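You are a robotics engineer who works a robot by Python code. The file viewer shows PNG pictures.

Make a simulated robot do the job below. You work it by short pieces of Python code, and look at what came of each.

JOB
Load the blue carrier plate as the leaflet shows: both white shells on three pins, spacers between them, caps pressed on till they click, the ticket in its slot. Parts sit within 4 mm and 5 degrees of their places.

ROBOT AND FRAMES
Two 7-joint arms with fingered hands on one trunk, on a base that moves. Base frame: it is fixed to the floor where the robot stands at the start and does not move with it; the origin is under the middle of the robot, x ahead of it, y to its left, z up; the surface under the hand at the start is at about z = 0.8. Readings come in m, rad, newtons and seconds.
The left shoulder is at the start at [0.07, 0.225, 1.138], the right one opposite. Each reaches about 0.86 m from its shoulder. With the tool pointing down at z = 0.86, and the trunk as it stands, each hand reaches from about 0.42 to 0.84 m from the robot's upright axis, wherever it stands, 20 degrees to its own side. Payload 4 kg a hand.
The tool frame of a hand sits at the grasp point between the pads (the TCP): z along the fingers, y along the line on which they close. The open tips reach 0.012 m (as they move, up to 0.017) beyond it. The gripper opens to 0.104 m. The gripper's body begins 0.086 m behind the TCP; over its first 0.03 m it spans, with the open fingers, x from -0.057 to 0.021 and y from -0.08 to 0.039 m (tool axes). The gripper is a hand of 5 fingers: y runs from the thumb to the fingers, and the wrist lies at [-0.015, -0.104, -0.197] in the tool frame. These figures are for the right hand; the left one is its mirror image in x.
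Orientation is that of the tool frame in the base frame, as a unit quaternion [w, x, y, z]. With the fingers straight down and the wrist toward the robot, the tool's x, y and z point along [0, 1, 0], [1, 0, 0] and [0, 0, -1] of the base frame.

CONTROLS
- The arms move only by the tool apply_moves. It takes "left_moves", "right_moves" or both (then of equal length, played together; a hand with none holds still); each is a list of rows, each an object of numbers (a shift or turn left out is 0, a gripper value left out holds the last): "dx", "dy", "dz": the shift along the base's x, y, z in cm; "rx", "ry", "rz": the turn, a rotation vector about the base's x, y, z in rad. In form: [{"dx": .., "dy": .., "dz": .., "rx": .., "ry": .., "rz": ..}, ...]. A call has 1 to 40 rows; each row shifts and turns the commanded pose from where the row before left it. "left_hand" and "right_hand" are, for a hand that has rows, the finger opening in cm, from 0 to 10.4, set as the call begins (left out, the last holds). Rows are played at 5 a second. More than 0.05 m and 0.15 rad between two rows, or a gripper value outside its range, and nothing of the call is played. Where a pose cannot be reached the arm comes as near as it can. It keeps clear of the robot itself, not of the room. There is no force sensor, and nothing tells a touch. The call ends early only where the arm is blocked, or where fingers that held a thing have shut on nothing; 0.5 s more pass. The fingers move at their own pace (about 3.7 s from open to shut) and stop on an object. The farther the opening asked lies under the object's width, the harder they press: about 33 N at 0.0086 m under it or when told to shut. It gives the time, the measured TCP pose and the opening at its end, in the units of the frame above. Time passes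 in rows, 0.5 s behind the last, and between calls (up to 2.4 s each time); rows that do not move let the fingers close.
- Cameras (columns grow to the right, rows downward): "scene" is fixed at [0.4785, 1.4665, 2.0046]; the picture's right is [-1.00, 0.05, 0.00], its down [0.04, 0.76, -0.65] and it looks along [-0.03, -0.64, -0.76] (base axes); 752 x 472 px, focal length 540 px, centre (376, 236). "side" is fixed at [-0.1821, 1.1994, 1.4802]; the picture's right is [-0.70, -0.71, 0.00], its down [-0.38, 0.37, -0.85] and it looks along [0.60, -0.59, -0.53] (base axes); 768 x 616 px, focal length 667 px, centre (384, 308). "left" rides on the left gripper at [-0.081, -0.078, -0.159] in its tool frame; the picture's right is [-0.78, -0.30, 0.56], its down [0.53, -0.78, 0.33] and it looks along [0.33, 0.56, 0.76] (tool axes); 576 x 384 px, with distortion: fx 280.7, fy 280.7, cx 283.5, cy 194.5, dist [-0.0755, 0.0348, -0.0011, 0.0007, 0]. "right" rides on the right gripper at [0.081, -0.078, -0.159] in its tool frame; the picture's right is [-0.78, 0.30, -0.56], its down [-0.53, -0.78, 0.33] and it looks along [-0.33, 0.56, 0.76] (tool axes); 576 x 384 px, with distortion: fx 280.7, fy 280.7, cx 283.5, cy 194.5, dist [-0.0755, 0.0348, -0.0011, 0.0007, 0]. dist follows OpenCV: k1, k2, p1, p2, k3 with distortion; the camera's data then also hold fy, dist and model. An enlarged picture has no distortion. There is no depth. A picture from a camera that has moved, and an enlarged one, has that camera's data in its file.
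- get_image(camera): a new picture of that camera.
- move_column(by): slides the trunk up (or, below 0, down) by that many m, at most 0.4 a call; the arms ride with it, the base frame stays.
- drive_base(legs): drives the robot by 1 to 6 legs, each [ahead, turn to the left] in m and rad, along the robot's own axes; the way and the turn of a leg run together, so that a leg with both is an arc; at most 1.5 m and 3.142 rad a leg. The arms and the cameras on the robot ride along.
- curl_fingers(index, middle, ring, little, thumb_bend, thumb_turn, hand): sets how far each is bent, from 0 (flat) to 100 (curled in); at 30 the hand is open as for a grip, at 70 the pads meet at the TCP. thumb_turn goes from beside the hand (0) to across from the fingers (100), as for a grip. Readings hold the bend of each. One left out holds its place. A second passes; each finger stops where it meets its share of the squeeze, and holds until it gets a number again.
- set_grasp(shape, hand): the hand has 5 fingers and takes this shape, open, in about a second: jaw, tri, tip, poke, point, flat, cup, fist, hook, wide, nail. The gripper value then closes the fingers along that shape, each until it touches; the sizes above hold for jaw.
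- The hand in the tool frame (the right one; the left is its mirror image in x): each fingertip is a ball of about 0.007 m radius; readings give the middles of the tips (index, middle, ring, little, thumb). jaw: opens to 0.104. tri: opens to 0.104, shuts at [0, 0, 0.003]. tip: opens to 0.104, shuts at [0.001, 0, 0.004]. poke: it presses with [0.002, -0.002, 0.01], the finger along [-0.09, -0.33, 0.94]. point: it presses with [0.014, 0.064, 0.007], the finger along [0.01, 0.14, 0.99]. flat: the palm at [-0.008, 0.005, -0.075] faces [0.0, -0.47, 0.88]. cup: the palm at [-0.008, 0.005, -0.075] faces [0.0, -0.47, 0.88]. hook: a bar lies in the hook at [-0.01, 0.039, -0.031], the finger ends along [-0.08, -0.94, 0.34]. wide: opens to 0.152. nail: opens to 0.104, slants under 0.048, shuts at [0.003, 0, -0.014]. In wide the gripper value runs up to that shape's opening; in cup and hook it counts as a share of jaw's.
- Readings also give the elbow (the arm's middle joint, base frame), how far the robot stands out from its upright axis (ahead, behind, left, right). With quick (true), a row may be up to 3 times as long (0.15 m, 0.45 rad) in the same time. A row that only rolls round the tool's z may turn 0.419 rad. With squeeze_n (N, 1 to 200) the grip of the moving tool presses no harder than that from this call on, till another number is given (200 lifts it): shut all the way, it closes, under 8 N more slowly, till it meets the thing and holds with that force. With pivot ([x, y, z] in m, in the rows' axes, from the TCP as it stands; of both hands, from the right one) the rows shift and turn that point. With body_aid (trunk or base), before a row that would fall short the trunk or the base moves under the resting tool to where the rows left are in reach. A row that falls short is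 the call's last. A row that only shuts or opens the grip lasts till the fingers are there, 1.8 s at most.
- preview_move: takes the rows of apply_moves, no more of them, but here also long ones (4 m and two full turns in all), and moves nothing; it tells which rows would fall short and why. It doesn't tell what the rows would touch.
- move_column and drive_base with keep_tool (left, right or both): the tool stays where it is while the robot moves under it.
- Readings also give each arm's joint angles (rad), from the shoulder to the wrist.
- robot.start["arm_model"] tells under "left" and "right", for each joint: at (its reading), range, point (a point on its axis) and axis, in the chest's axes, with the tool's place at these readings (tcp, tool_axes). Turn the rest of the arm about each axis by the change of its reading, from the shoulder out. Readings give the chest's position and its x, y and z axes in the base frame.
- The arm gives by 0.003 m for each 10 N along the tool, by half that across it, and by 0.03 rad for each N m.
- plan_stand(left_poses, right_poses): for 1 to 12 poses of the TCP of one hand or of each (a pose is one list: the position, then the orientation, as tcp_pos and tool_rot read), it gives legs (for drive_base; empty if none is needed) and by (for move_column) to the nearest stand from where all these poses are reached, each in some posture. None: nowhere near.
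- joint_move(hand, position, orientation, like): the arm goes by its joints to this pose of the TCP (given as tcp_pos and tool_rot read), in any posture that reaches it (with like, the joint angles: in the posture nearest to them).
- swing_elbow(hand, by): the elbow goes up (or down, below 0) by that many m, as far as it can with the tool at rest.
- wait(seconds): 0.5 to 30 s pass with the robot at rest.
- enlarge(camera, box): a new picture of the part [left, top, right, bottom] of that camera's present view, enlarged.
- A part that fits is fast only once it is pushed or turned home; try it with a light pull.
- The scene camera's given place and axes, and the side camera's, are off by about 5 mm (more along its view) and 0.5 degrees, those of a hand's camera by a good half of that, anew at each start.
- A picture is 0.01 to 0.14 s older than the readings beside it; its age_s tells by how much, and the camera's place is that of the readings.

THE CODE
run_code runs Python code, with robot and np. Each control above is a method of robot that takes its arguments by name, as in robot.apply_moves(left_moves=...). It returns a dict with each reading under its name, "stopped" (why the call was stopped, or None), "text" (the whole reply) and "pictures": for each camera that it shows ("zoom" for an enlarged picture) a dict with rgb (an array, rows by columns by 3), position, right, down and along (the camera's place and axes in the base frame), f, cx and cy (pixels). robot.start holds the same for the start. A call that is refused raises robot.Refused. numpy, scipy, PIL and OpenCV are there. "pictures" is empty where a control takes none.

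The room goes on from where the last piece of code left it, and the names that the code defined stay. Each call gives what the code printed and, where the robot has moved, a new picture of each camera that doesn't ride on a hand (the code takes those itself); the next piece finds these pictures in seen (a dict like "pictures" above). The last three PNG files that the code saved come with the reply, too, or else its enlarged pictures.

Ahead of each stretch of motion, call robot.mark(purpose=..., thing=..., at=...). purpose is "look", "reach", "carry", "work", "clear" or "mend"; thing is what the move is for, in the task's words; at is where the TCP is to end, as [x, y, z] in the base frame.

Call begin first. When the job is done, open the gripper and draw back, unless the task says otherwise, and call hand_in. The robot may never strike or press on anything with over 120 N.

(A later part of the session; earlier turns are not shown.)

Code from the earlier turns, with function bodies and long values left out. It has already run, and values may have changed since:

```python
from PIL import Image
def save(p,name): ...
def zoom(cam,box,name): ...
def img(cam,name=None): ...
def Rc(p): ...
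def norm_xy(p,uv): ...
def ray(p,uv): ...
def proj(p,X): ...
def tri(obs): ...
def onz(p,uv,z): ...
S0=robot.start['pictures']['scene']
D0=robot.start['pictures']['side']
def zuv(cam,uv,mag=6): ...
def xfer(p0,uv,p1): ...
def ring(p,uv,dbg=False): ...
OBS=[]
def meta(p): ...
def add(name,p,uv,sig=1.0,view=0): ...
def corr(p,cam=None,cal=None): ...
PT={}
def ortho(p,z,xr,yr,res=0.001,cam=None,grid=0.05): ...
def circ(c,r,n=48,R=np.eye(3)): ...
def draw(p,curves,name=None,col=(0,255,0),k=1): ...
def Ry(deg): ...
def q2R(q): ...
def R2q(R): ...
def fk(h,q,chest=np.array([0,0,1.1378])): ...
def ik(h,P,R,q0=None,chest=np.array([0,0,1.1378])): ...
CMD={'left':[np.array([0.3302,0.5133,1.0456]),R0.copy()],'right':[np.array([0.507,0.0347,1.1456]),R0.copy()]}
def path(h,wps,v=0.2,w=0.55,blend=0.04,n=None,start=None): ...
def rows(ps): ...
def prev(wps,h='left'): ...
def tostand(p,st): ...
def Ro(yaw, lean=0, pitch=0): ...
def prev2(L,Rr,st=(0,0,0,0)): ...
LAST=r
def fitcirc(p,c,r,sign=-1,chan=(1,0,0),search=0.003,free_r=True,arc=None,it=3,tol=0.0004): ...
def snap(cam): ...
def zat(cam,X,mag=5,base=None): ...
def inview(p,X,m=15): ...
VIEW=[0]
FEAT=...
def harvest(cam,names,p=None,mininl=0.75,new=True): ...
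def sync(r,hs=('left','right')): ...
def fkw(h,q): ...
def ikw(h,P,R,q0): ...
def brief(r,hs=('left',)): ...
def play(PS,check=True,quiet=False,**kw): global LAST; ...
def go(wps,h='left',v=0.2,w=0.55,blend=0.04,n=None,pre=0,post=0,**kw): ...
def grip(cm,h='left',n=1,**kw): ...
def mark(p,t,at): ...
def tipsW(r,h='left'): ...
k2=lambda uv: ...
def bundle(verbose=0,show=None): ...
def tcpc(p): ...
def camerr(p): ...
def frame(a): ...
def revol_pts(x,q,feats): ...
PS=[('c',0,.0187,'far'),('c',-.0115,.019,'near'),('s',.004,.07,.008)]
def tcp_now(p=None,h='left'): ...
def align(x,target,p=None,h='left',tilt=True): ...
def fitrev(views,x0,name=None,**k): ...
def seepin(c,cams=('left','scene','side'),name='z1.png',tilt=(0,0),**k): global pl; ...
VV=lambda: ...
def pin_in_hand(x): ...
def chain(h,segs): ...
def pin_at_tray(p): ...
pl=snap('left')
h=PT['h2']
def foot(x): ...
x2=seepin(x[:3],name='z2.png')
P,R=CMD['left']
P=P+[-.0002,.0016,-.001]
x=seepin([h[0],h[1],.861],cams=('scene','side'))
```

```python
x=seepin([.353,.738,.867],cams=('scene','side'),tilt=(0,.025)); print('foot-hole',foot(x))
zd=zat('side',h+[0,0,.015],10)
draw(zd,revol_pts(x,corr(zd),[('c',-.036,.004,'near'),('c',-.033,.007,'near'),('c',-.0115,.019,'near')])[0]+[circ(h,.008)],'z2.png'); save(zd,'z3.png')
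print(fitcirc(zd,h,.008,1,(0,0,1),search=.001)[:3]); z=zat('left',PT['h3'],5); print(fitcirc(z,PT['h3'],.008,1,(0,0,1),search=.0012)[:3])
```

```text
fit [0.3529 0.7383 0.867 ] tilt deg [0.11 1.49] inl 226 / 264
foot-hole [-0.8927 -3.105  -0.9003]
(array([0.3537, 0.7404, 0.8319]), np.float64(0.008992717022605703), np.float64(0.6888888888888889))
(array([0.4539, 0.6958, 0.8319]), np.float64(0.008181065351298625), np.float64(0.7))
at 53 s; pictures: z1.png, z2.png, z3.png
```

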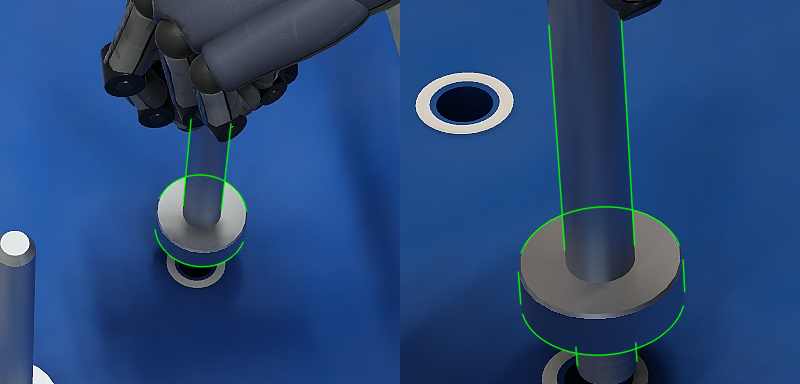

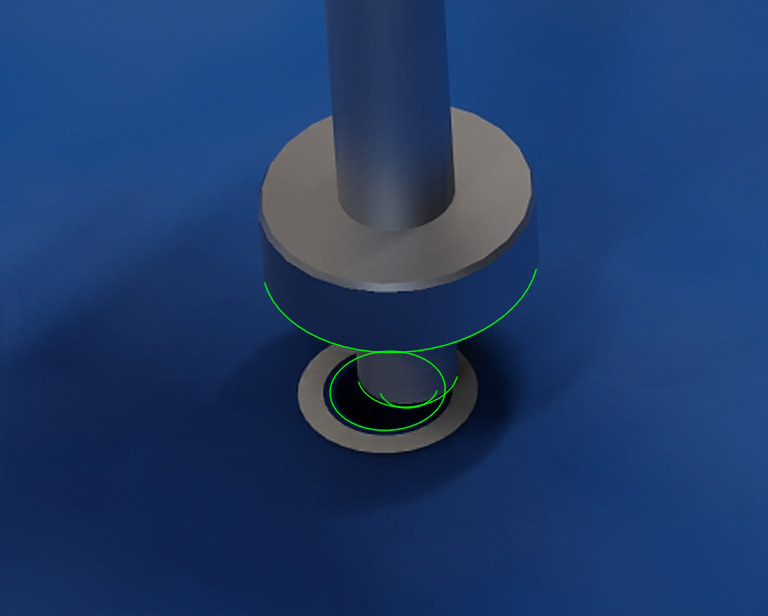

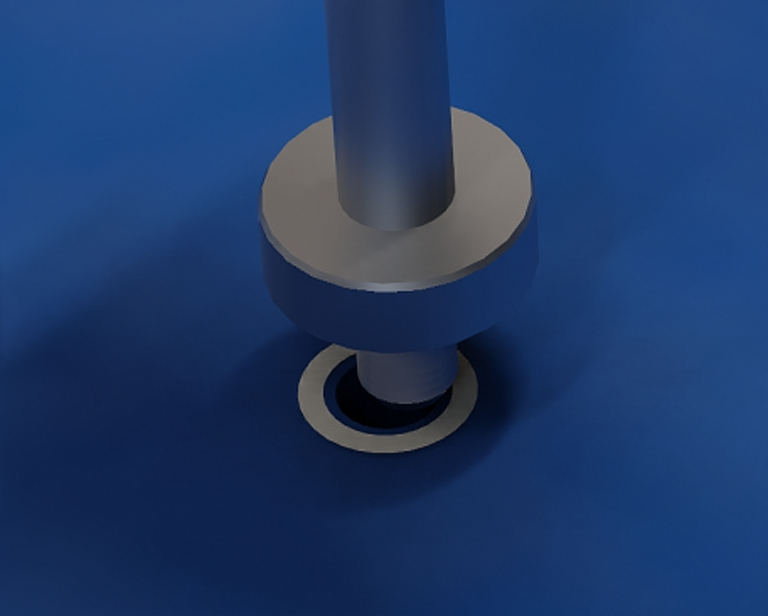

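```python
mark('mend','pin',[h[0],h[1],.937])
P,R=align(x,[h[0],h[1],.867],pl); P[2]=CMD['left'][0][2]+.008
go([(np.r_[CMD['left'][0][:2],P[2]-.001],None),(P,R)],n=5,blend=.001)
x=seepin([h[0],h[1],.869],cams=('scene','side')); print('foot-hole',foot(x))
```

```text
t 54.3 stopped None chest z 1.257
left tcp [0.3525, 0.7373, 0.9621] err mm [ 0.1 -2.4  0.7] deg [-0.1  -0.32 -0.04] w 0.0118 
  q [0.393, 1.869, -0.976, 2.154, 0.764, -0.426, 1.035] elbow [0.0023, 0.8089, 1.3347] 
  tips [[-0.0088, 0.0094, 0.0025], [0.0094, 0.0123, 0.0038], [0.0253, -0.0037, -0.0655], [0.0375, -0.005, -0.0706], [0.0004, -0.0124, 0.0028]] [70.0, 67.0, 100.0, 100.0, 66.0, 100.0]
fit [0.3561 0.7387 0.8688] tilt deg [-0.98  0.75] inl 222 / 264
foot-hole [ 3.011  -2.282   0.9337]
at 54 s; pictures: scene, side, z1.png
```

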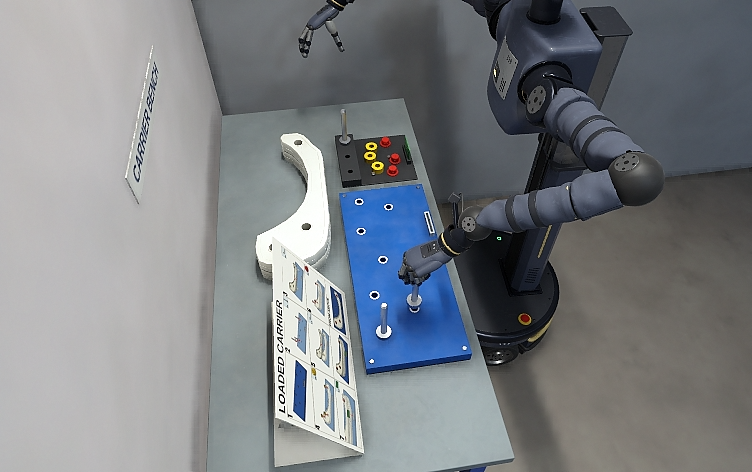

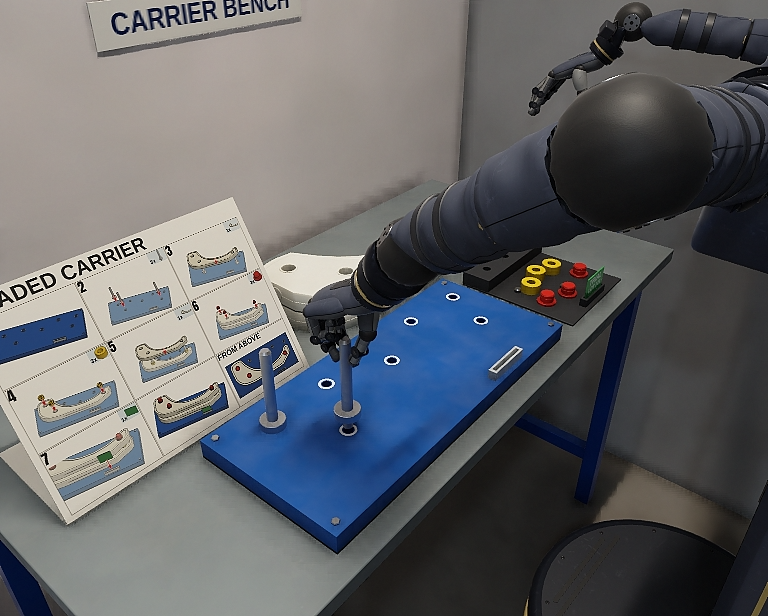

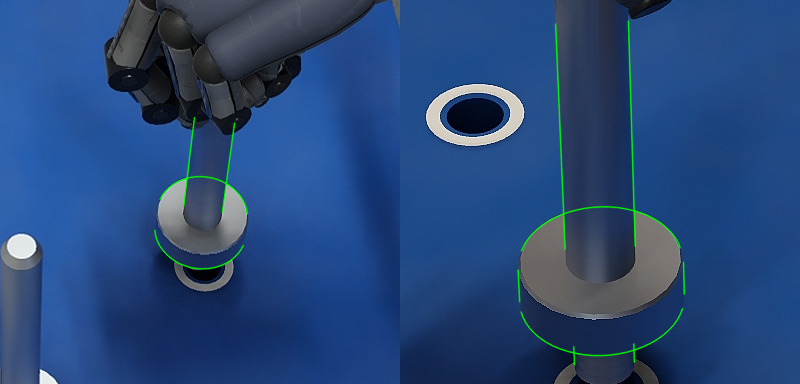

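```python
go([align(x,[h[0],h[1],.8692],pl)],n=3)
x=seepin([h[0],h[1],.869],cams=('scene','side')); print('foot-hole',foot(x))
```

```text
t 55.0 stopped None chest z 1.257
left tcp [0.3514, 0.7384, 0.9625] err mm [-0.2 -1.9  0.7] deg [-0.33 -0.22 -0.02] w 0.0118 
  q [0.372, 1.871, -0.946, 2.154, 0.803, -0.449, 1.004] elbow [-0.0034, 0.8098, 1.3366] 
  tips [[-0.0088, 0.0094, 0.0025], [0.0094, 0.0123, 0.0038], [0.0253, -0.0037, -0.0655], [0.0375, -0.005, -0.0706], [0.0004, -0.0124, 0.0028]] [70.0, 67.0, 100.0, 100.0, 66.0, 100.0]
fit [0.3533 0.7404 0.8695] tilt deg [0.13 0.23] inl 221 / 264
foot-hole [-0.4806 -0.277   1.5813]
at 55 s; pictures: scene, side, z1.png
```

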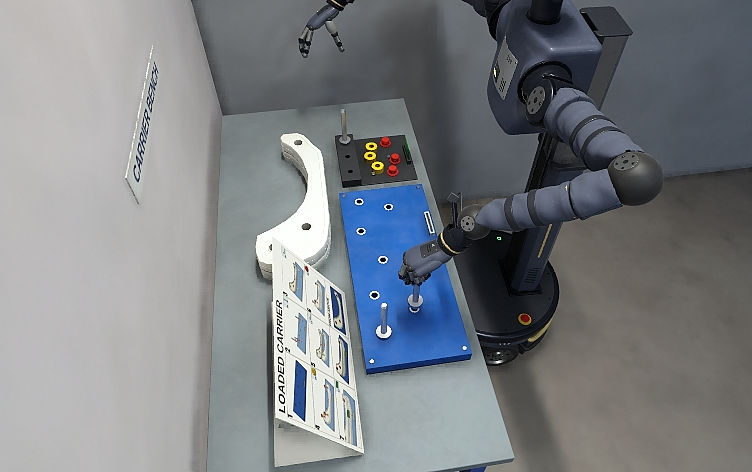

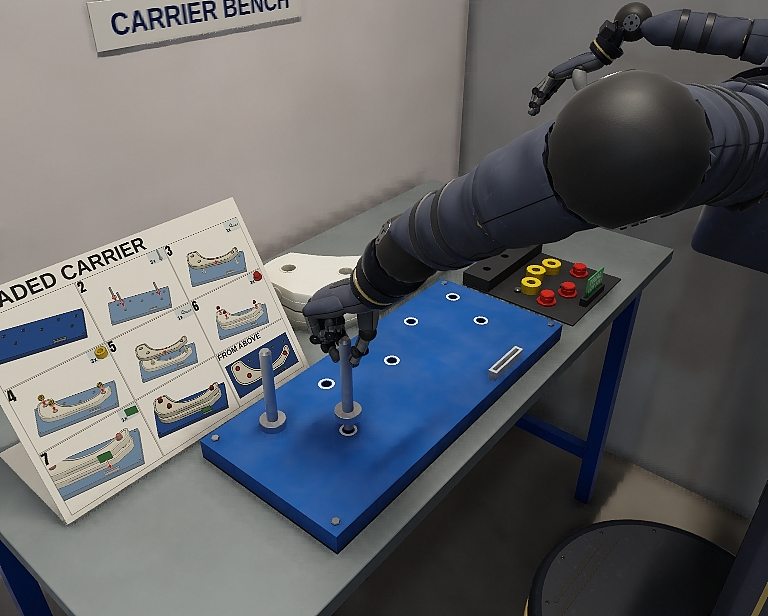

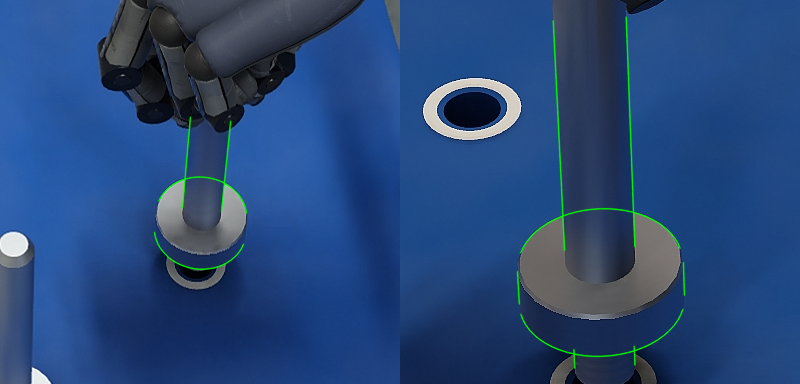

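```python
mark('carry','pin',[h[0],h[1],.936])
def insert(x,cams=('scene','side')):
    P,R=CMD['left']; f=foot(x)/1000; z0=LAST['left_tcp_pos'][2]-P[2]
    go([(P+[-f[0]*.7,-f[1]*.7,.8625-x[2]],R)],v=0.012)
    x=seepin([h[0],h[1],.8635],cams=cams); print('foot-hole',foot(x))
    assert LAST['left_tcp_pos'][2]-CMD['left'][0][2]-z0<.0028 and np.linalg.norm(foot(x)[:2])<1.6 and np.abs(x[3:]).max()<.025 and x[2]<.8645
    top=x[:2]+x[3:]*.093-h[:2]
    go([(CMD['left'][0]+[-top[0]*.6,-top[1]*.6,.8422-x[2]],R)],v=0.025)
    x=seepin([h[0],h[1],.8435],cams=cams,name='z2.png'); print('collar-hole',(x[:3]-h)*1000); return x
x=insert(x)
```

```text
t 56.3 stopped None chest z 1.257
left tcp [0.3515, 0.7394, 0.954] err mm [-0.4 -1.1 -0.9] deg [ 0.   -0.37 -0.1 ] w 0.0118 
  q [0.38, 1.85, -0.965, 2.145, 0.759, -0.457, 1.023] elbow [0.001, 0.8088, 1.3284] 
  tips [[-0.0088, 0.0094, 0.0025], [0.0094, 0.0123, 0.0038], [0.0253, -0.0037, -0.0655], [0.0375, -0.005, -0.0706], [0.0004, -0.0124, 0.0028]] [70.0, 67.0, 100.0, 100.0, 66.0, 100.0]
fit [0.3539 0.7411 0.8622] tilt deg [0.07 0.49] inl 220 / 264
foot-hole [ 0.1137  0.2999 -5.6662]
t 57.6 stopped None chest z 1.257
left tcp [0.3521, 0.7381, 0.9345] err mm [ 0.3 -1.5 -0.3] deg [-0.   -0.2  -0.18] w 0.0118 
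  q [0.391, 1.801, -1.009, 2.124, 0.674, -0.463, 1.072] elbow [0.0064, 0.814, 1.3169] 
  tips [[-0.0088, 0.0094, 0.0025], [0.0094, 0.0123, 0.0038], [0.0253, -0.0037, -0.0655], [0.0375, -0.005, -0.0706], [0.0004, -0.0124, 0.0028]] [70.0, 67.0, 100.0, 100.0, 66.0, 100.0]
fit [0.3538 0.7409 0.8432] tilt deg [ 0.06 -0.04] inl 226 / 264
collar-hole [ 0.1146  0.3809 11.2941]
at 58 s; pictures: scene, side, z1.png, z2.png
```

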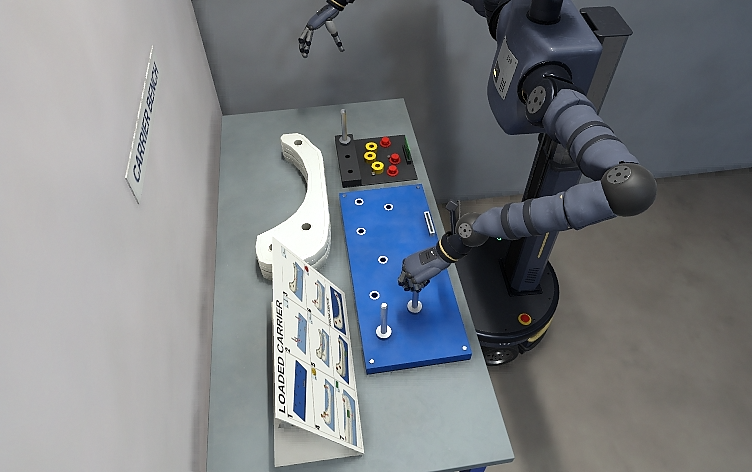

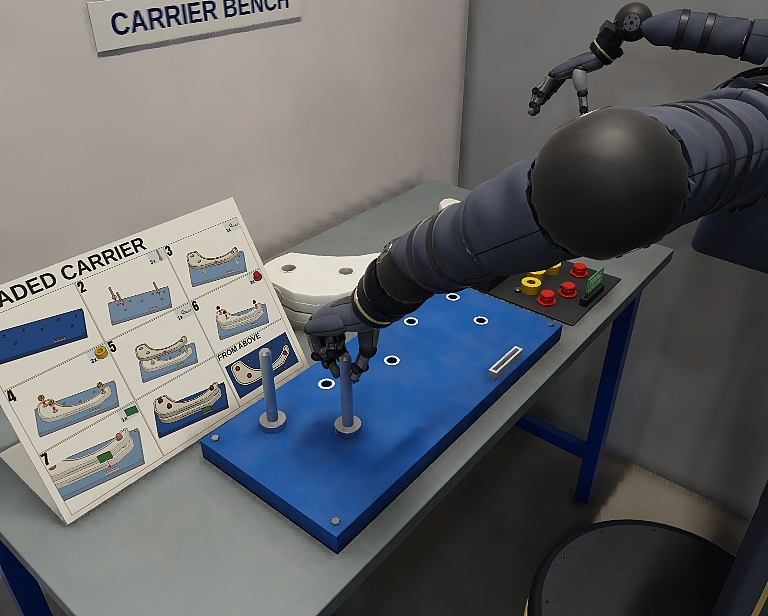

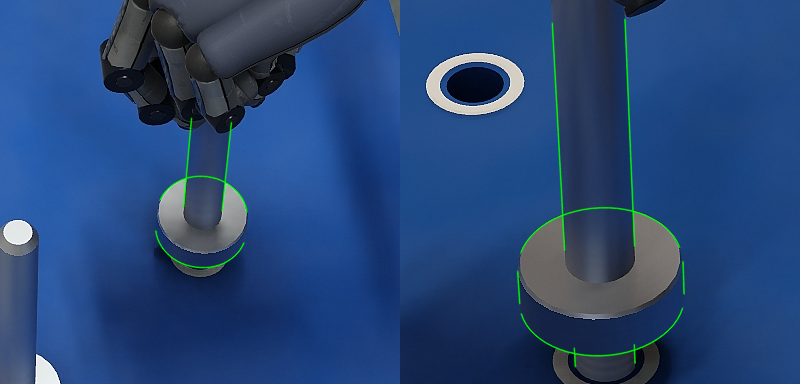

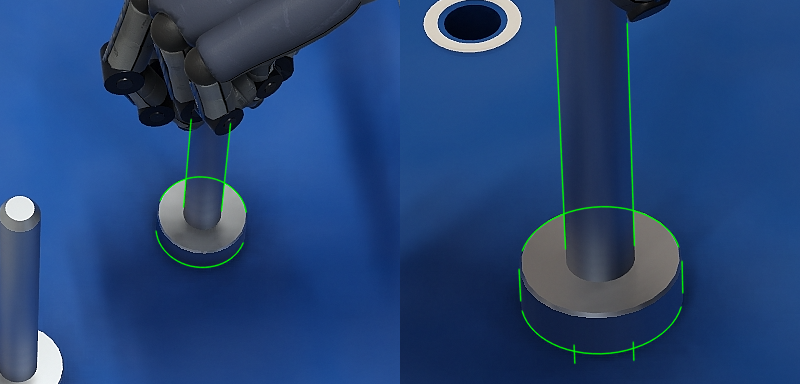

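```python
x2=x.copy(); CMD['left'][0]=CMD['left'][0]+[0,-.0015,-.0005]
P,R=CMD['left']; p=PT['p3t']; Rg=Ro(-25); g=np.r_[p[:2],.9355]-Rg@[.0003,.001,0]+[0,.0005,0]
mark('clear','pin',P+[0,0,.06])
grip(3.6,quiet=True)
mark('reach','pin',g)
ps=chain('left',[([(P+[0,0,.07],R),((.47,.5,1.005),Ro(-8)),(g+[0,0,.07],Rg),(g+[0,0,.04],Rg)],dict(v=.22,blend=[.025,.15,.015])),([(g,Rg)],dict(v=.08))])
play({'left':ps})
pl=snap('left'); camerr(pl); x=pin_at_tray(p)
```

```text
t 64.2 stopped None chest z 1.2574
left tcp [0.5243, 0.0889, 0.9357] err mm [ 0.9 -1.3  0.2] deg [-0.06  0.1  -0.07] w 0.0368 
  q [1.21, -0.127, -1.51, 1.258, 0.668, -1.169, 1.0] elbow [0.3438, 0.4479, 1.1451] 
  tips [[-0.0095, 0.0247, 0.0038], [0.0076, 0.0251, 0.0038], [0.0252, -0.0077, -0.0551], [0.0363, -0.0076, -0.0619], [-0.0007, -0.0259, 0.0037]] [56.0, 57.0, 95.0, 96.0, 55.0, 100.0]
cam tcp [0.5234 0.0897 0.9349] err mm [-0.  -0.6 -0.6] deg [-0.05  0.08 -0.08]
fit [0.5224 0.089  0.8419] tilt deg [-0.62 -0.12] inl 180 / 230
pin in tool [-1.6 -1.4  3. ] s 0.09 axis in tool [-0.5 -0.6]
at 64 s; pictures: scene, side, z1.png
```

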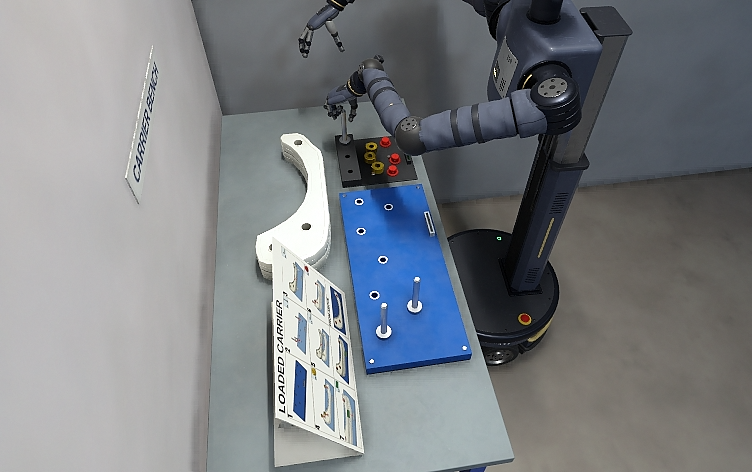

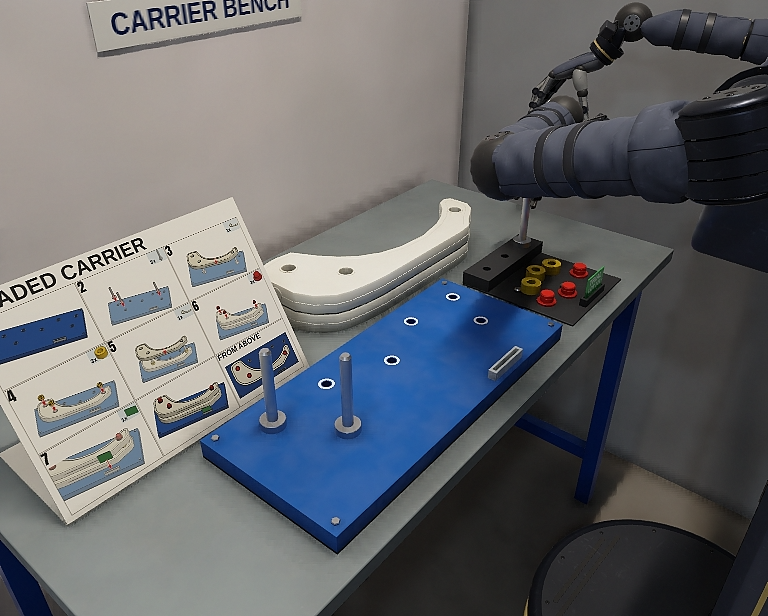

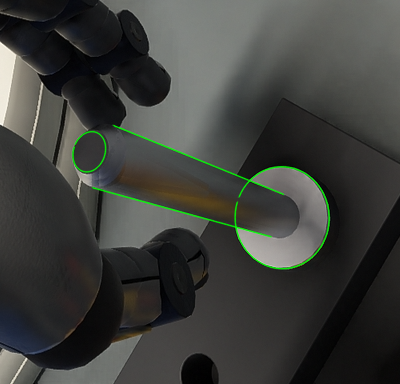

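```python
for n in('s1','s2','s3'): FEAT[n]=dict(r=.019,sign=-1,chan=(.5,.5,-1),search=.004)
FEAT['peg1']=FEAT['peg2']=dict(r=.0048,sign=-1,chan=(.33,.33,.33),search=.003)
zc=zuv('left',(470,320),2.4); draw(zc,[PT[n] for n in('s1','s2','s3','peg1','peg2','bC','bD')]+[circ(PT[n],.018) for n in('s1','s2','s3')],'z1.png',k=2,col=(255,0,255))
zb=zuv('left',(340,210),2.4); draw(zb,[PT[n] for n in('p3t','bC','bD')]+[circ(PT['shC'],.0137),circ(np.r_[p[:2],.8415],.0185)]+list(tcpc(pl)[0]+np.array(LAST['left_fingertips'])@tcpc(pl)[1].T),'z2.png',k=2,col=(255,0,255))
xx=fitrev([(zat('scene',p-[0,0,.1],6),PS),(zat('side',p-[0,0,.1],6),PS)],[p[0],p[1],.8415,0,0],name='z3.png')
```

```text
fit [0.5248 0.0891 0.842 ] tilt deg [0.   0.17] inl 198 / 240
at 64 s; pictures: z1.png, z2.png, z3.png
```

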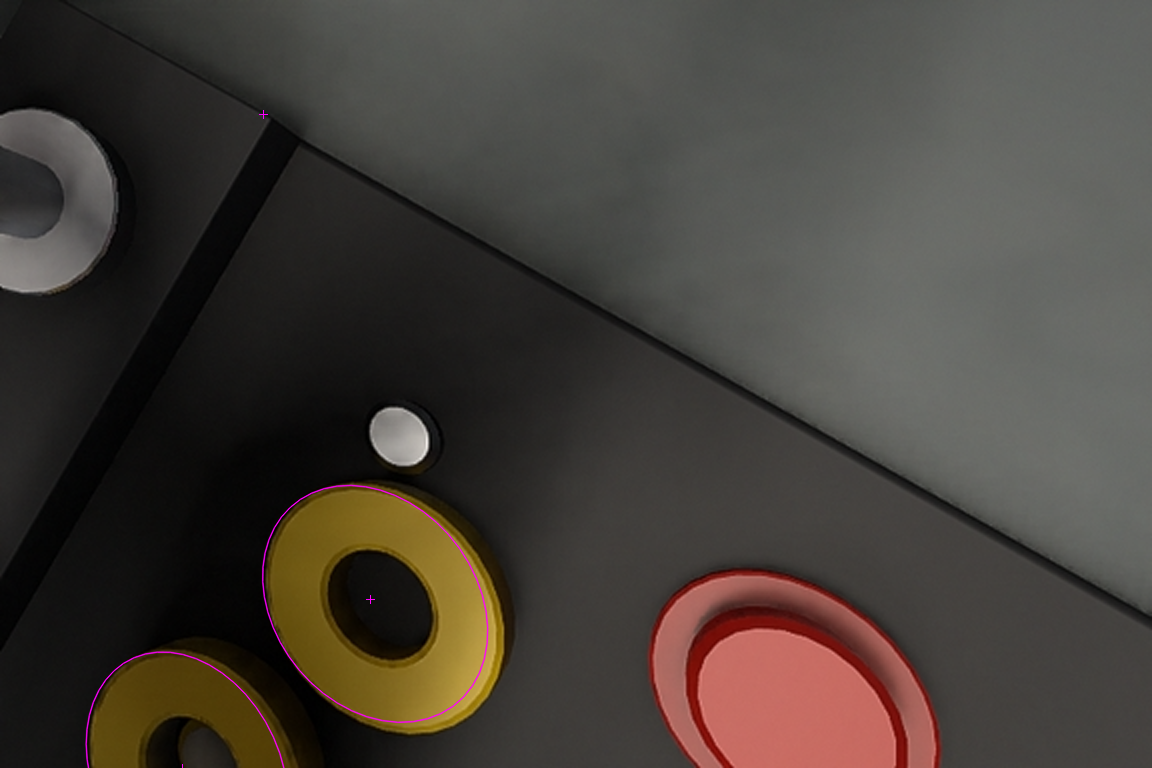

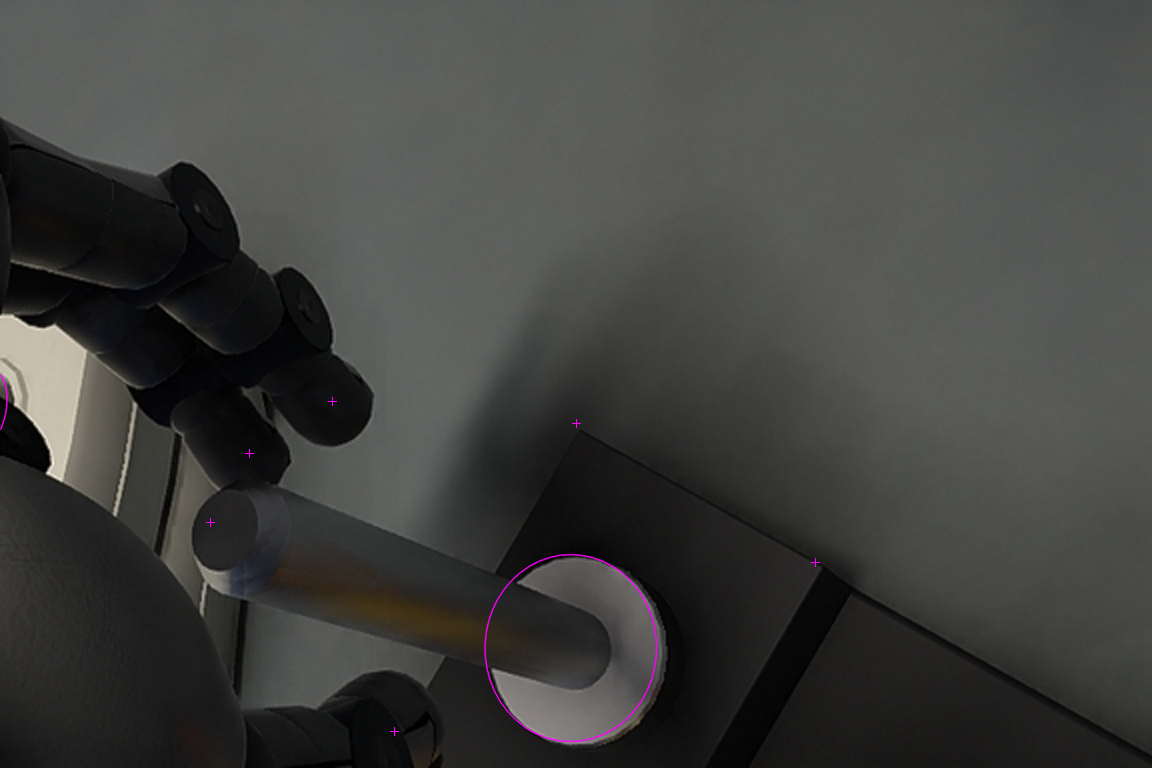

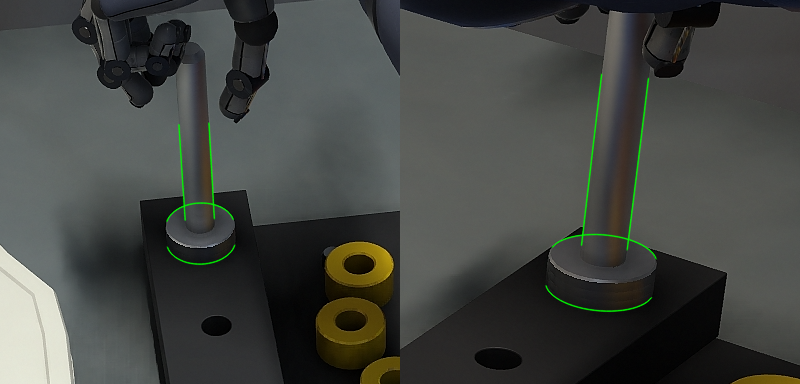

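```python
VIEW[0]+=1
for n,uv in dict(p3t=(225.5,529),bD=(580.5,430),bC=(822.5,567)).items(): add(n,zb,k2(uv),.8,VIEW[0])
add('s3',zc,k2((380,605)),.8,VIEW[0]); add('c3',zc,k2((793,715)),1.5,VIEW[0])
P,R=CMD['left']
go([(P+R@[-.0018,-.002,0],R)],n=2,left_hand=0.45,squeeze_n=13,post=5)
t=np.array(LAST['left_fingertips']); assert abs(t[0,1]-t[1,1])<.004 and LAST['left_gripper_width']>.007
h=PT['h7']; mark('carry','pin',[h[0],h[1],.937])
P,R=CMD['left']; Rp=Ro(-20); e=-Rp@[.0007,.0012,0]
up=path('left',[(P+[0,0,.036],None)],v=0.06)[:-1]
rest=path('left',[(P+[0,0,.058],None),((h[0],h[1],.983)+e,Rp),((h[0],h[1],.967)+e,Rp)],v=0.18,blend=[.03,.03],start=up[-1])
play({'left':up+rest[1:]+rest[-1:]})
x=seepin([h[0],h[1],.874]); pin_in_hand(x); print('foot-hole',foot(x))
harvest('left',['h5','h6'],pl);
```

```text
t 66.0 stopped None chest z 1.2574
left tcp [0.5218, 0.0889, 0.9361] err mm [ 1.  -0.5  0.6] deg [-0.06  0.1  -0.07] w 0.0112 
  q [1.208, -0.126, -1.51, 1.269, 0.663, -1.176, 1.007] elbow [0.3427, 0.4439, 1.1415] 
  tips [[-0.0096, 0.0104, 0.0033], [0.0083, 0.0108, 0.0028], [0.0247, -0.0072, -0.0626], [0.0359, -0.007, -0.0677], [0.0001, -0.0133, 0.0026]] [69.0, 68.0, 100.0, 100.0, 65.0, 100.0]
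t 69.7 stopped None chest z 1.257
left tcp [0.3976, 0.3875, 0.9663] err mm [ 0.7 -0.2 -0.7] deg [ 0.03  0.16 -0.04] w 0.0101 
  q [1.178, 0.869, -1.508, 2.334, 0.648, -1.271, 1.143] elbow [0.232, 0.7425, 1.1725] 
  tips [[-0.008, 0.0089, 0.0034], [0.0096, 0.0103, 0.004], [0.0256, -0.0044, -0.0651], [0.0368, -0.0055, -0.0701], [0.0008, -0.012, 0.002]] [69.0, 68.0, 100.0, 100.0, 65.0, 100.0]
fit [0.3959 0.3891 0.8735] tilt deg [ 2.48 -0.41] inl 359 / 494
pin in tool [2.1 2.1 3.1] s 0.0906 axis in tool [0.6 2.3]
foot-hole [-3.8896  1.4165  5.5722]
left h5 [11.3 18.3] r 30.4 inl 0.21 SKIP
left h6 [-0.6  0. ] r 12.5 inl 1.00
at 70 s; pictures: scene, side, z1.png
```

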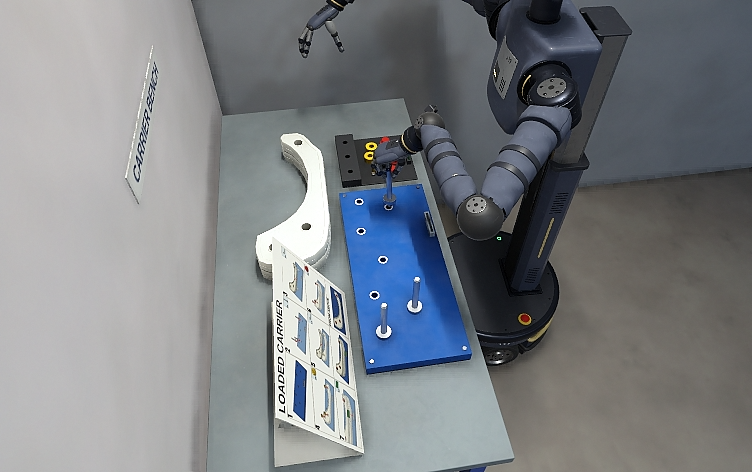

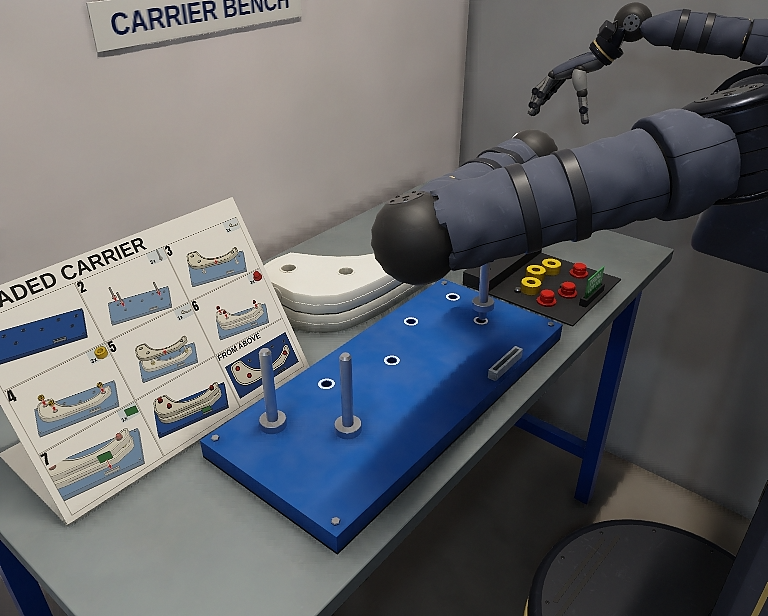

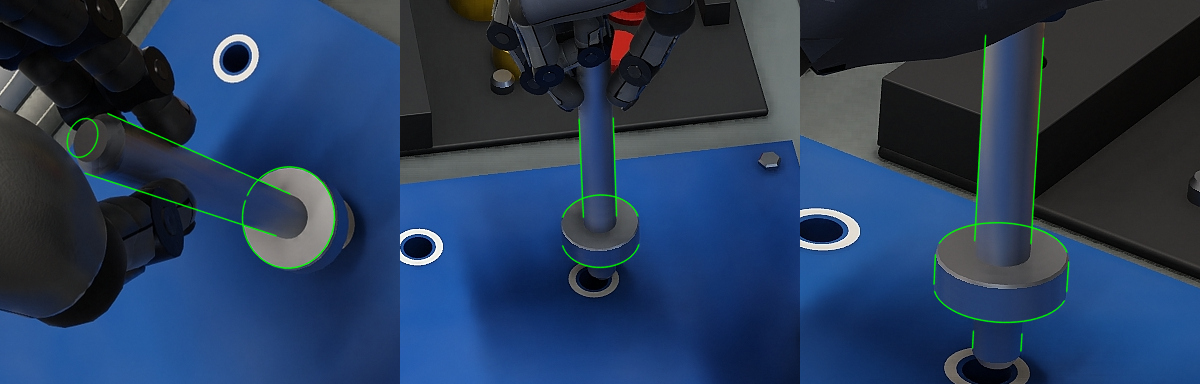

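```python
x=seepin(x[:3],cams=('scene','side'),tilt=x[3:]); print('foot-hole',foot(x))
go([align(x,[h[0],h[1],.8695],pl)],n=3)
x=seepin([h[0],h[1],.8695],cams=('scene','side')); print('foot-hole',foot(x))
assert np.linalg.norm(foot(x)[:2])<1.3 and np.abs(x[3:]).max()<.018
x=insert(x)
```

```text
fit [0.3961 0.3888 0.8733] tilt deg [ 2.39 -0.38] inl 237 / 264
foot-hole [-3.6148  1.0703  5.4244]
t 70.7 stopped None chest z 1.257
left tcp [0.3967, 0.3876, 0.9641] err mm [1.6 0.1 0.9] deg [-0.13 -0.07  0.05] w 0.0101 
  q [1.147, 0.88, -1.518, 2.356, 0.557, -1.26, 1.169] elbow [0.2289, 0.7437, 1.1677] 
  tips [[-0.008, 0.0089, 0.0034], [0.0096, 0.0103, 0.004], [0.0256, -0.0044, -0.0651], [0.0368, -0.0055, -0.0701], [0.0008, -0.012, 0.002]] [69.0, 68.0, 100.0, 100.0, 65.0, 100.0]
fit [0.3989 0.3883 0.8703] tilt deg [-0.34 -0.35] inl 229 / 264
foot-hole [0.9126 0.5848 2.3557]
t 71.8 stopped None chest z 1.257
left tcp [0.3947, 0.3861, 0.956] err mm [ 0.2 -1.   0.6] deg [ 0.03 -0.1  -0.04] w 0.0101 
  q [1.127, 0.878, -1.527, 2.351, 0.531, -1.251, 1.175] elbow [0.2283, 0.7422, 1.1624] 
  tips [[-0.008, 0.0089, 0.0034], [0.0096, 0.0103, 0.004], [0.0256, -0.0044, -0.0651], [0.0368, -0.0055, -0.0701], [0.0008, -0.012, 0.002]] [69.0, 68.0, 100.0, 100.0, 65.0, 100.0]
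fit [0.3978 0.3878 0.8622] tilt deg [-0.41 -0.28] inl 226 / 264
foot-hole [-0.1553  0.0699 -5.7184]
t 73.5 stopped None chest z 1.258
left tcp [0.3955, 0.3881, 0.9369] err mm [0.4 0.7 1.5] deg [ 0.03 -0.1  -0.04] w 0.0102 
  q [1.082, 0.876, -1.546, 2.321, 0.469, -1.218, 1.178] elbow [0.2216, 0.7433, 1.1524] 
  tips [[-0.008, 0.0089, 0.0034], [0.0096, 0.0103, 0.004], [0.0256, -0.0044, -0.0651], [0.0368, -0.0055, -0.0701], [0.0008, -0.012, 0.002]] [69.0, 68.0, 100.0, 100.0, 65.0, 100.0]
fit [0.3981 0.3879 0.8432] tilt deg [-0.3   0.19] inl 219 / 264
collar-hole [-0.1379  0.0036 11.2578]
at 73 s; pictures: scene, side, z1.png, z2.png
```

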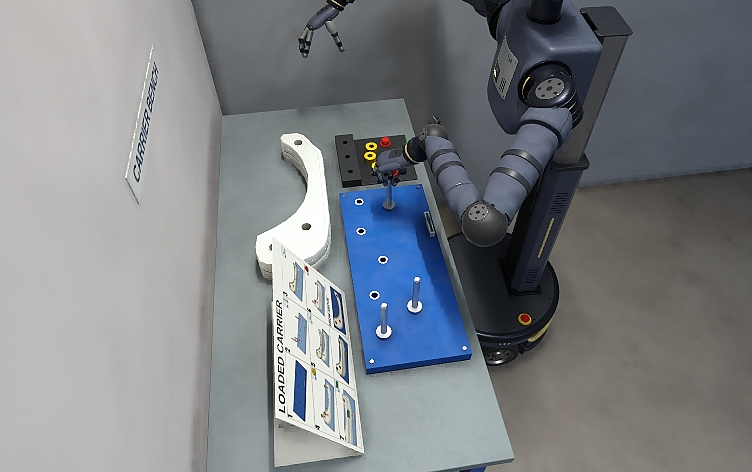

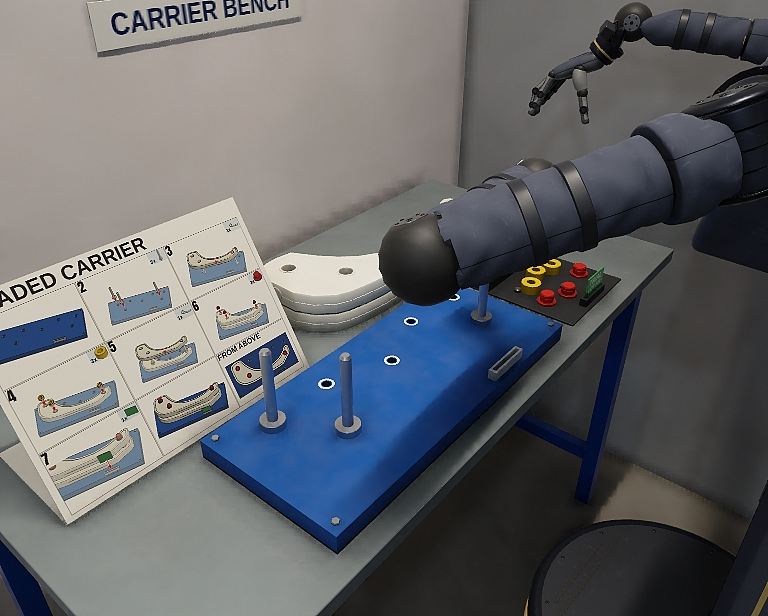

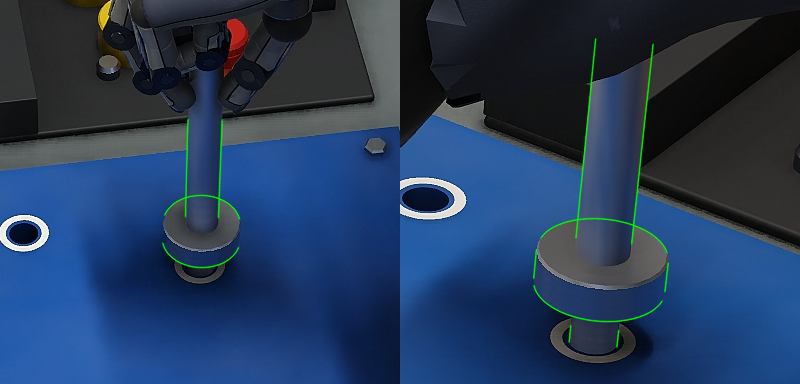

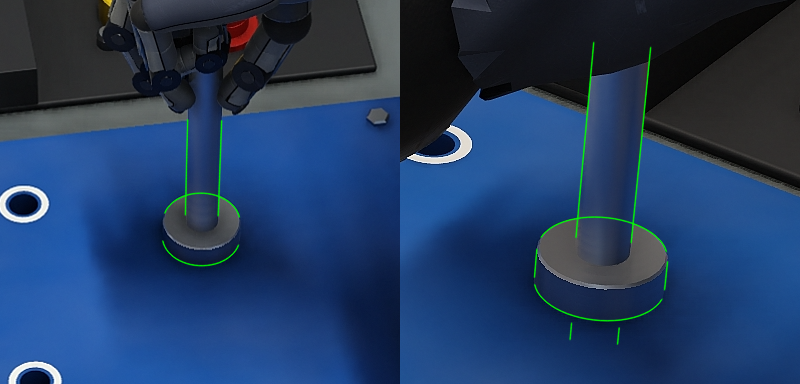

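```python
x3=x.copy()
for cam,base in (('scene',S0),('side',D0)):
    for n in ('shA','shB','shC'):
        z=zat(cam,PT[n],6); c,r_,inl,uv=fitcirc(z,PT[n],**FEAT[n]); print(cam,n,np.round((c-PT[n])*1000,1),round(r_,4),inl)
        if inl>.8 and abs(r_-.0137)<.0006:
            OBS[:]=[o for o in OBS if not(o[0]==n and o[1]==cam)]; add(n,z,uv,.7)
pr=harvest('right',['shC'])
bundle(1,['h1','h2','h7','shA','shB','shC','s1','s2','s3','c1','c2','c3','p3t'])
zsh=zat('scene',[.62,.32,.87],4.2)
Image.fromarray(ortho(zsh,0.878,(0.55,0.72),(0.1,0.54),0.0003,grid=.02)).save('z1.png')
zl=zat('left',[.6,.28,.86],2.2); save(zl,'z2.png')
zd=zat('side',[.6,.56,.84],6); 
draw(zd,[np.array([[.5745,.548,z],[.5895,.582,z]]) for z in (.80,.82,.84,.86,.88)],'z3.png');
```

```text
scene shA [0.2 0.2 0. ] 0.0137 0.37777777777777777
scene shB [ 0.2 -0.   0. ] 0.0137 1.0
scene shC [-0.1 -0.1  0. ] 0.0137 0.9666666666666667
side shA [ 0.4 -0.2  0. ] 0.0137 1.0
side shB [ 0.3 -0.2  0. ] 0.0137 0.9888888888888889
side shC [1.2 2.8 0. ] 0.0138 0.5111111111111111
right shC [-1.9 -0.1] r 13.7 inl 0.98 
scene [-4.2  5.4 -1.5] [-0.4  -0.27 -0.13] sd [2.6 2.6 2.1]
side [-0.4  1.3  4.6] [-0.28  0.08  0.01] sd [1.3 1.8 1.3]
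left [-0.2 -1.6 -2. ] [0.06 0.03 0.03] sd [0.5 0.5 1.3]
right [ 0.2 -0.   1.5] [-0.13  0.3   0.27] sd [1.  1.  1.3]
tips res [ 0.4  0.3 -0.3 -0.5]
('left', 0) [-0.3  0.3 -0.  -0.5 -0.6 -0.3]
('left', 1) [-0.  -0.2 -0.1  0.4  0.1 -0.4]
('left', 3) [ 1.   0.2  0.1 -0.2  0.5  0.2]
('left', 4) [-0.3  0.1  0.2 -0.  -0.4  0.2]
('left', 5) [ 0.4 -0.1 -0.2  0.1  0.5  0. ]
('left', 6) [-0.6 -0.3 -0.1  0.2 -0.2  0.2]
('left', 7) [ 0.  -0.  -0.   0.   0.1 -0. ]
('right', 0) [-0.3  0.1 -0.2  0.  -0.5  0. ]
('right', 2) [ 0.1  0.2  0.2 -0.5  0.3 -0.1]
('right', 8) [ 0.2 -0.3  0.1  0.4  0.4  0.3]
c1 [0.3743 0.2152 0.8242] [1.  1.1 1.3]
c2 [0.3626 0.1595 0.8242] [0.9 0.6 1.3]
c3 [0.3894 0.0751 0.8242] [0.9 0.7 1.3]
h1 [0.4361 0.8101 0.8317] [0.9 0.7 1.2]
h2 [0.3538 0.7407 0.8317] [0.8 0.7 1.2]
h7 [0.3977 0.3881 0.8317] [0.8 0.6 1.2]
p3t [0.5234 0.0893 0.9598] [1.  0.6 1.2]
s1 [0.4212 0.1999 0.8233] [0.9 0.6 1.3]
s2 [0.4432 0.1513 0.8233] [0.9 0.6 1.3]
s3 [0.4368 0.1053 0.8233] [0.9 0.6 1.3]
shA [0.7152 0.5621 0.8796] [1.1 0.7 1.2]
shB [0.6319 0.4942 0.8795] [1.  0.7 1.2]
shC [0.6702 0.1408 0.8795] [1.  0.7 1.2]
res bA scene 0 [4.2053 1.4898]
at 73 s; pictures: z1.png, z2.png, z3.png
```

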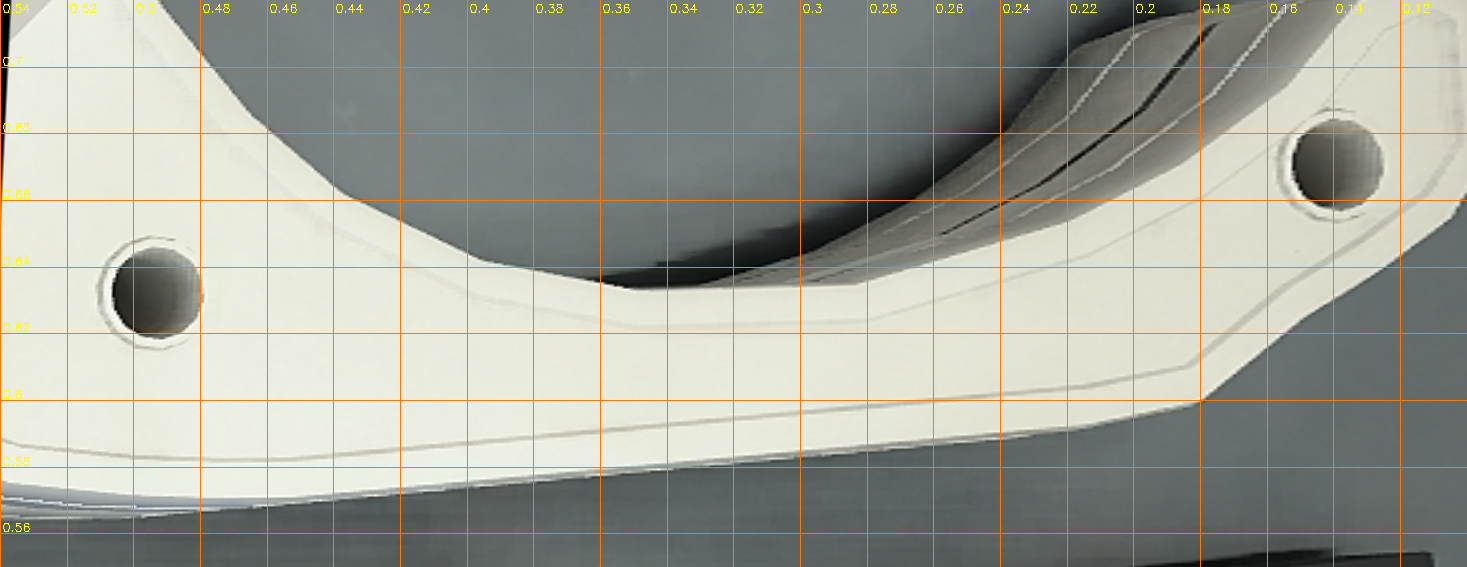

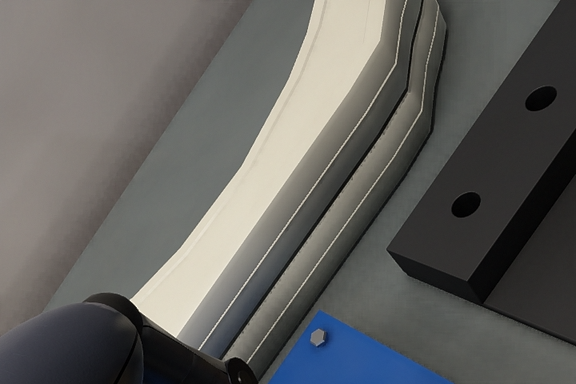

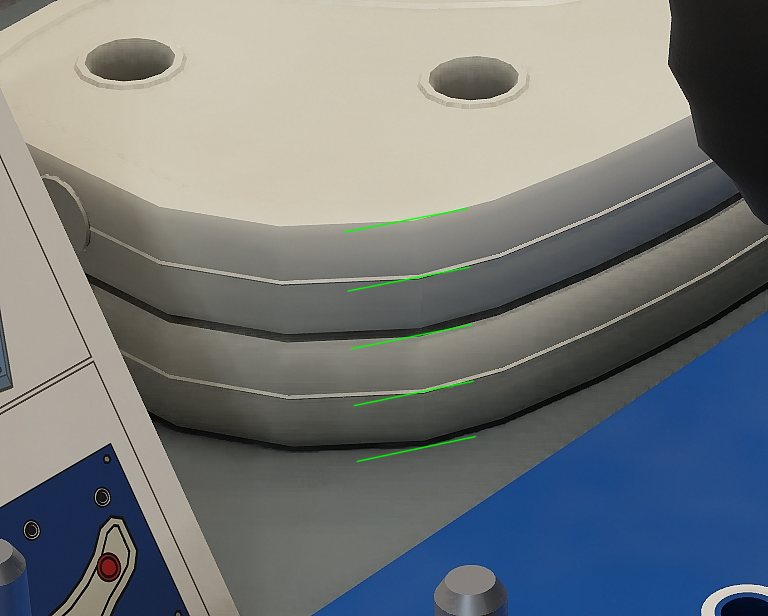

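```python
def pad(ps,n): return ps+[ps[-1]]*(n-len(ps))
GL=(np.array([.610,.387,.861]),Ro(-8,18)); GR=(np.array([.620,.232,.860]),Ro(12,-12))
P,R=CMD['left']
mark('clear','pin',P+[0,0,.06])
r=robot.set_grasp(shape='jaw',hand='left'); print(r['stopped'],r['left_fingertips'])
mark('reach','white shell',GL[0])
L=path('left',[(P+[0,0,.07],R),(GL[0]+[-.05,0,.13],Ro(-9,15)),(GL[0]+[0,0,.06],GL[1])],v=.16,blend=[.025,.05])
Rr=path('right',[(GR[0]+[0,0,.06],GR[1])],n=len(L)-1)
play({'left':L,'right':Rr},left_hand=10,right_hand=9)
pl=harvest('left',['shA','shB','shC','h5','h6']); vl=VIEW[0]; camerr(pl); save(pl,'l.png')
pr=harvest('right',['shA','shB','shC','h5','h6']); vr=VIEW[0]; camerr(pr); save(pr,'r.png')
zr=zuv('right',(275,250),2.0); draw(zr,list(tcpc(pr)[0]+np.array(LAST['right_fingertips'])@tcpc(pr)[1].T),'z1.png',k=2,col=(255,0,255));
```

```text
None [[-0.0054, 0.0531, 0.0043], [0.0117, 0.0565, 0.0049], [0.0283, 0.049, 0.0024], [0.0423, 0.0416, -0.0138], [0.0003, -0.0571, 0.0023]]
t 77.4 stopped None chest z 1.2576
left tcp [0.6104, 0.3861, 0.9219] err mm [ 0.4 -0.9  0.9] deg [-0.05 -0.24 -0.26] w 0.0958 
  q [1.14, 0.611, -1.381, 1.45, 1.005, -0.78, 0.836] elbow [0.281, 0.6764, 1.1449] 
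  tips [[-0.0061, 0.0552, 0.0031], [0.0115, 0.0569, 0.0039], [0.0265, 0.0578, 0.0002], [0.0422, 0.0532, -0.0173], [-0.0004, -0.0583, 0.0014]] [32.0, 32.0, 31.0, 34.0, 35.0, 98.0]
right tcp [0.6206, 0.2327, 0.9211] err mm [0.6 0.7 1.1] deg [0.24 0.18 0.51] w 0.0908 
  q [1.164, 0.506, -1.403, 1.436, -2.286, 0.908, -2.178] elbow [0.34, -0.0852, 1.1404] 
  tips [[0.0059, 0.0517, 0.0044], [-0.0111, 0.0517, 0.0042], [-0.0276, 0.053, -0.0004], [-0.0436, 0.0519, -0.0159], [-0.0001, -0.053, 0.0025]] [35.0, 36.0, 35.0, 36.0, 35.0, 98.0]
left shA [ 1.3 -0.8] r 14.1 inl 0.51 SKIP
left shB [-0.4 -0.7] r 13.9 inl 0.34 SKIP
left shC [-0.5 -0.8] r 13.7 inl 1.00 
cam tcp [0.61   0.3853 0.922 ] err mm [-0.  -1.7  1. ] deg [ 0.07 -0.33 -0.16]
right shC [-1.7  1.3] r 15.7 inl 0.30 SKIP
cam tcp [0.6198 0.2325 0.9201] err mm [-0.2  0.5  0.1] deg [0.1  0.24 0.4 ]
at 77 s; pictures: scene, side, l.png, r.png, z1.png
```

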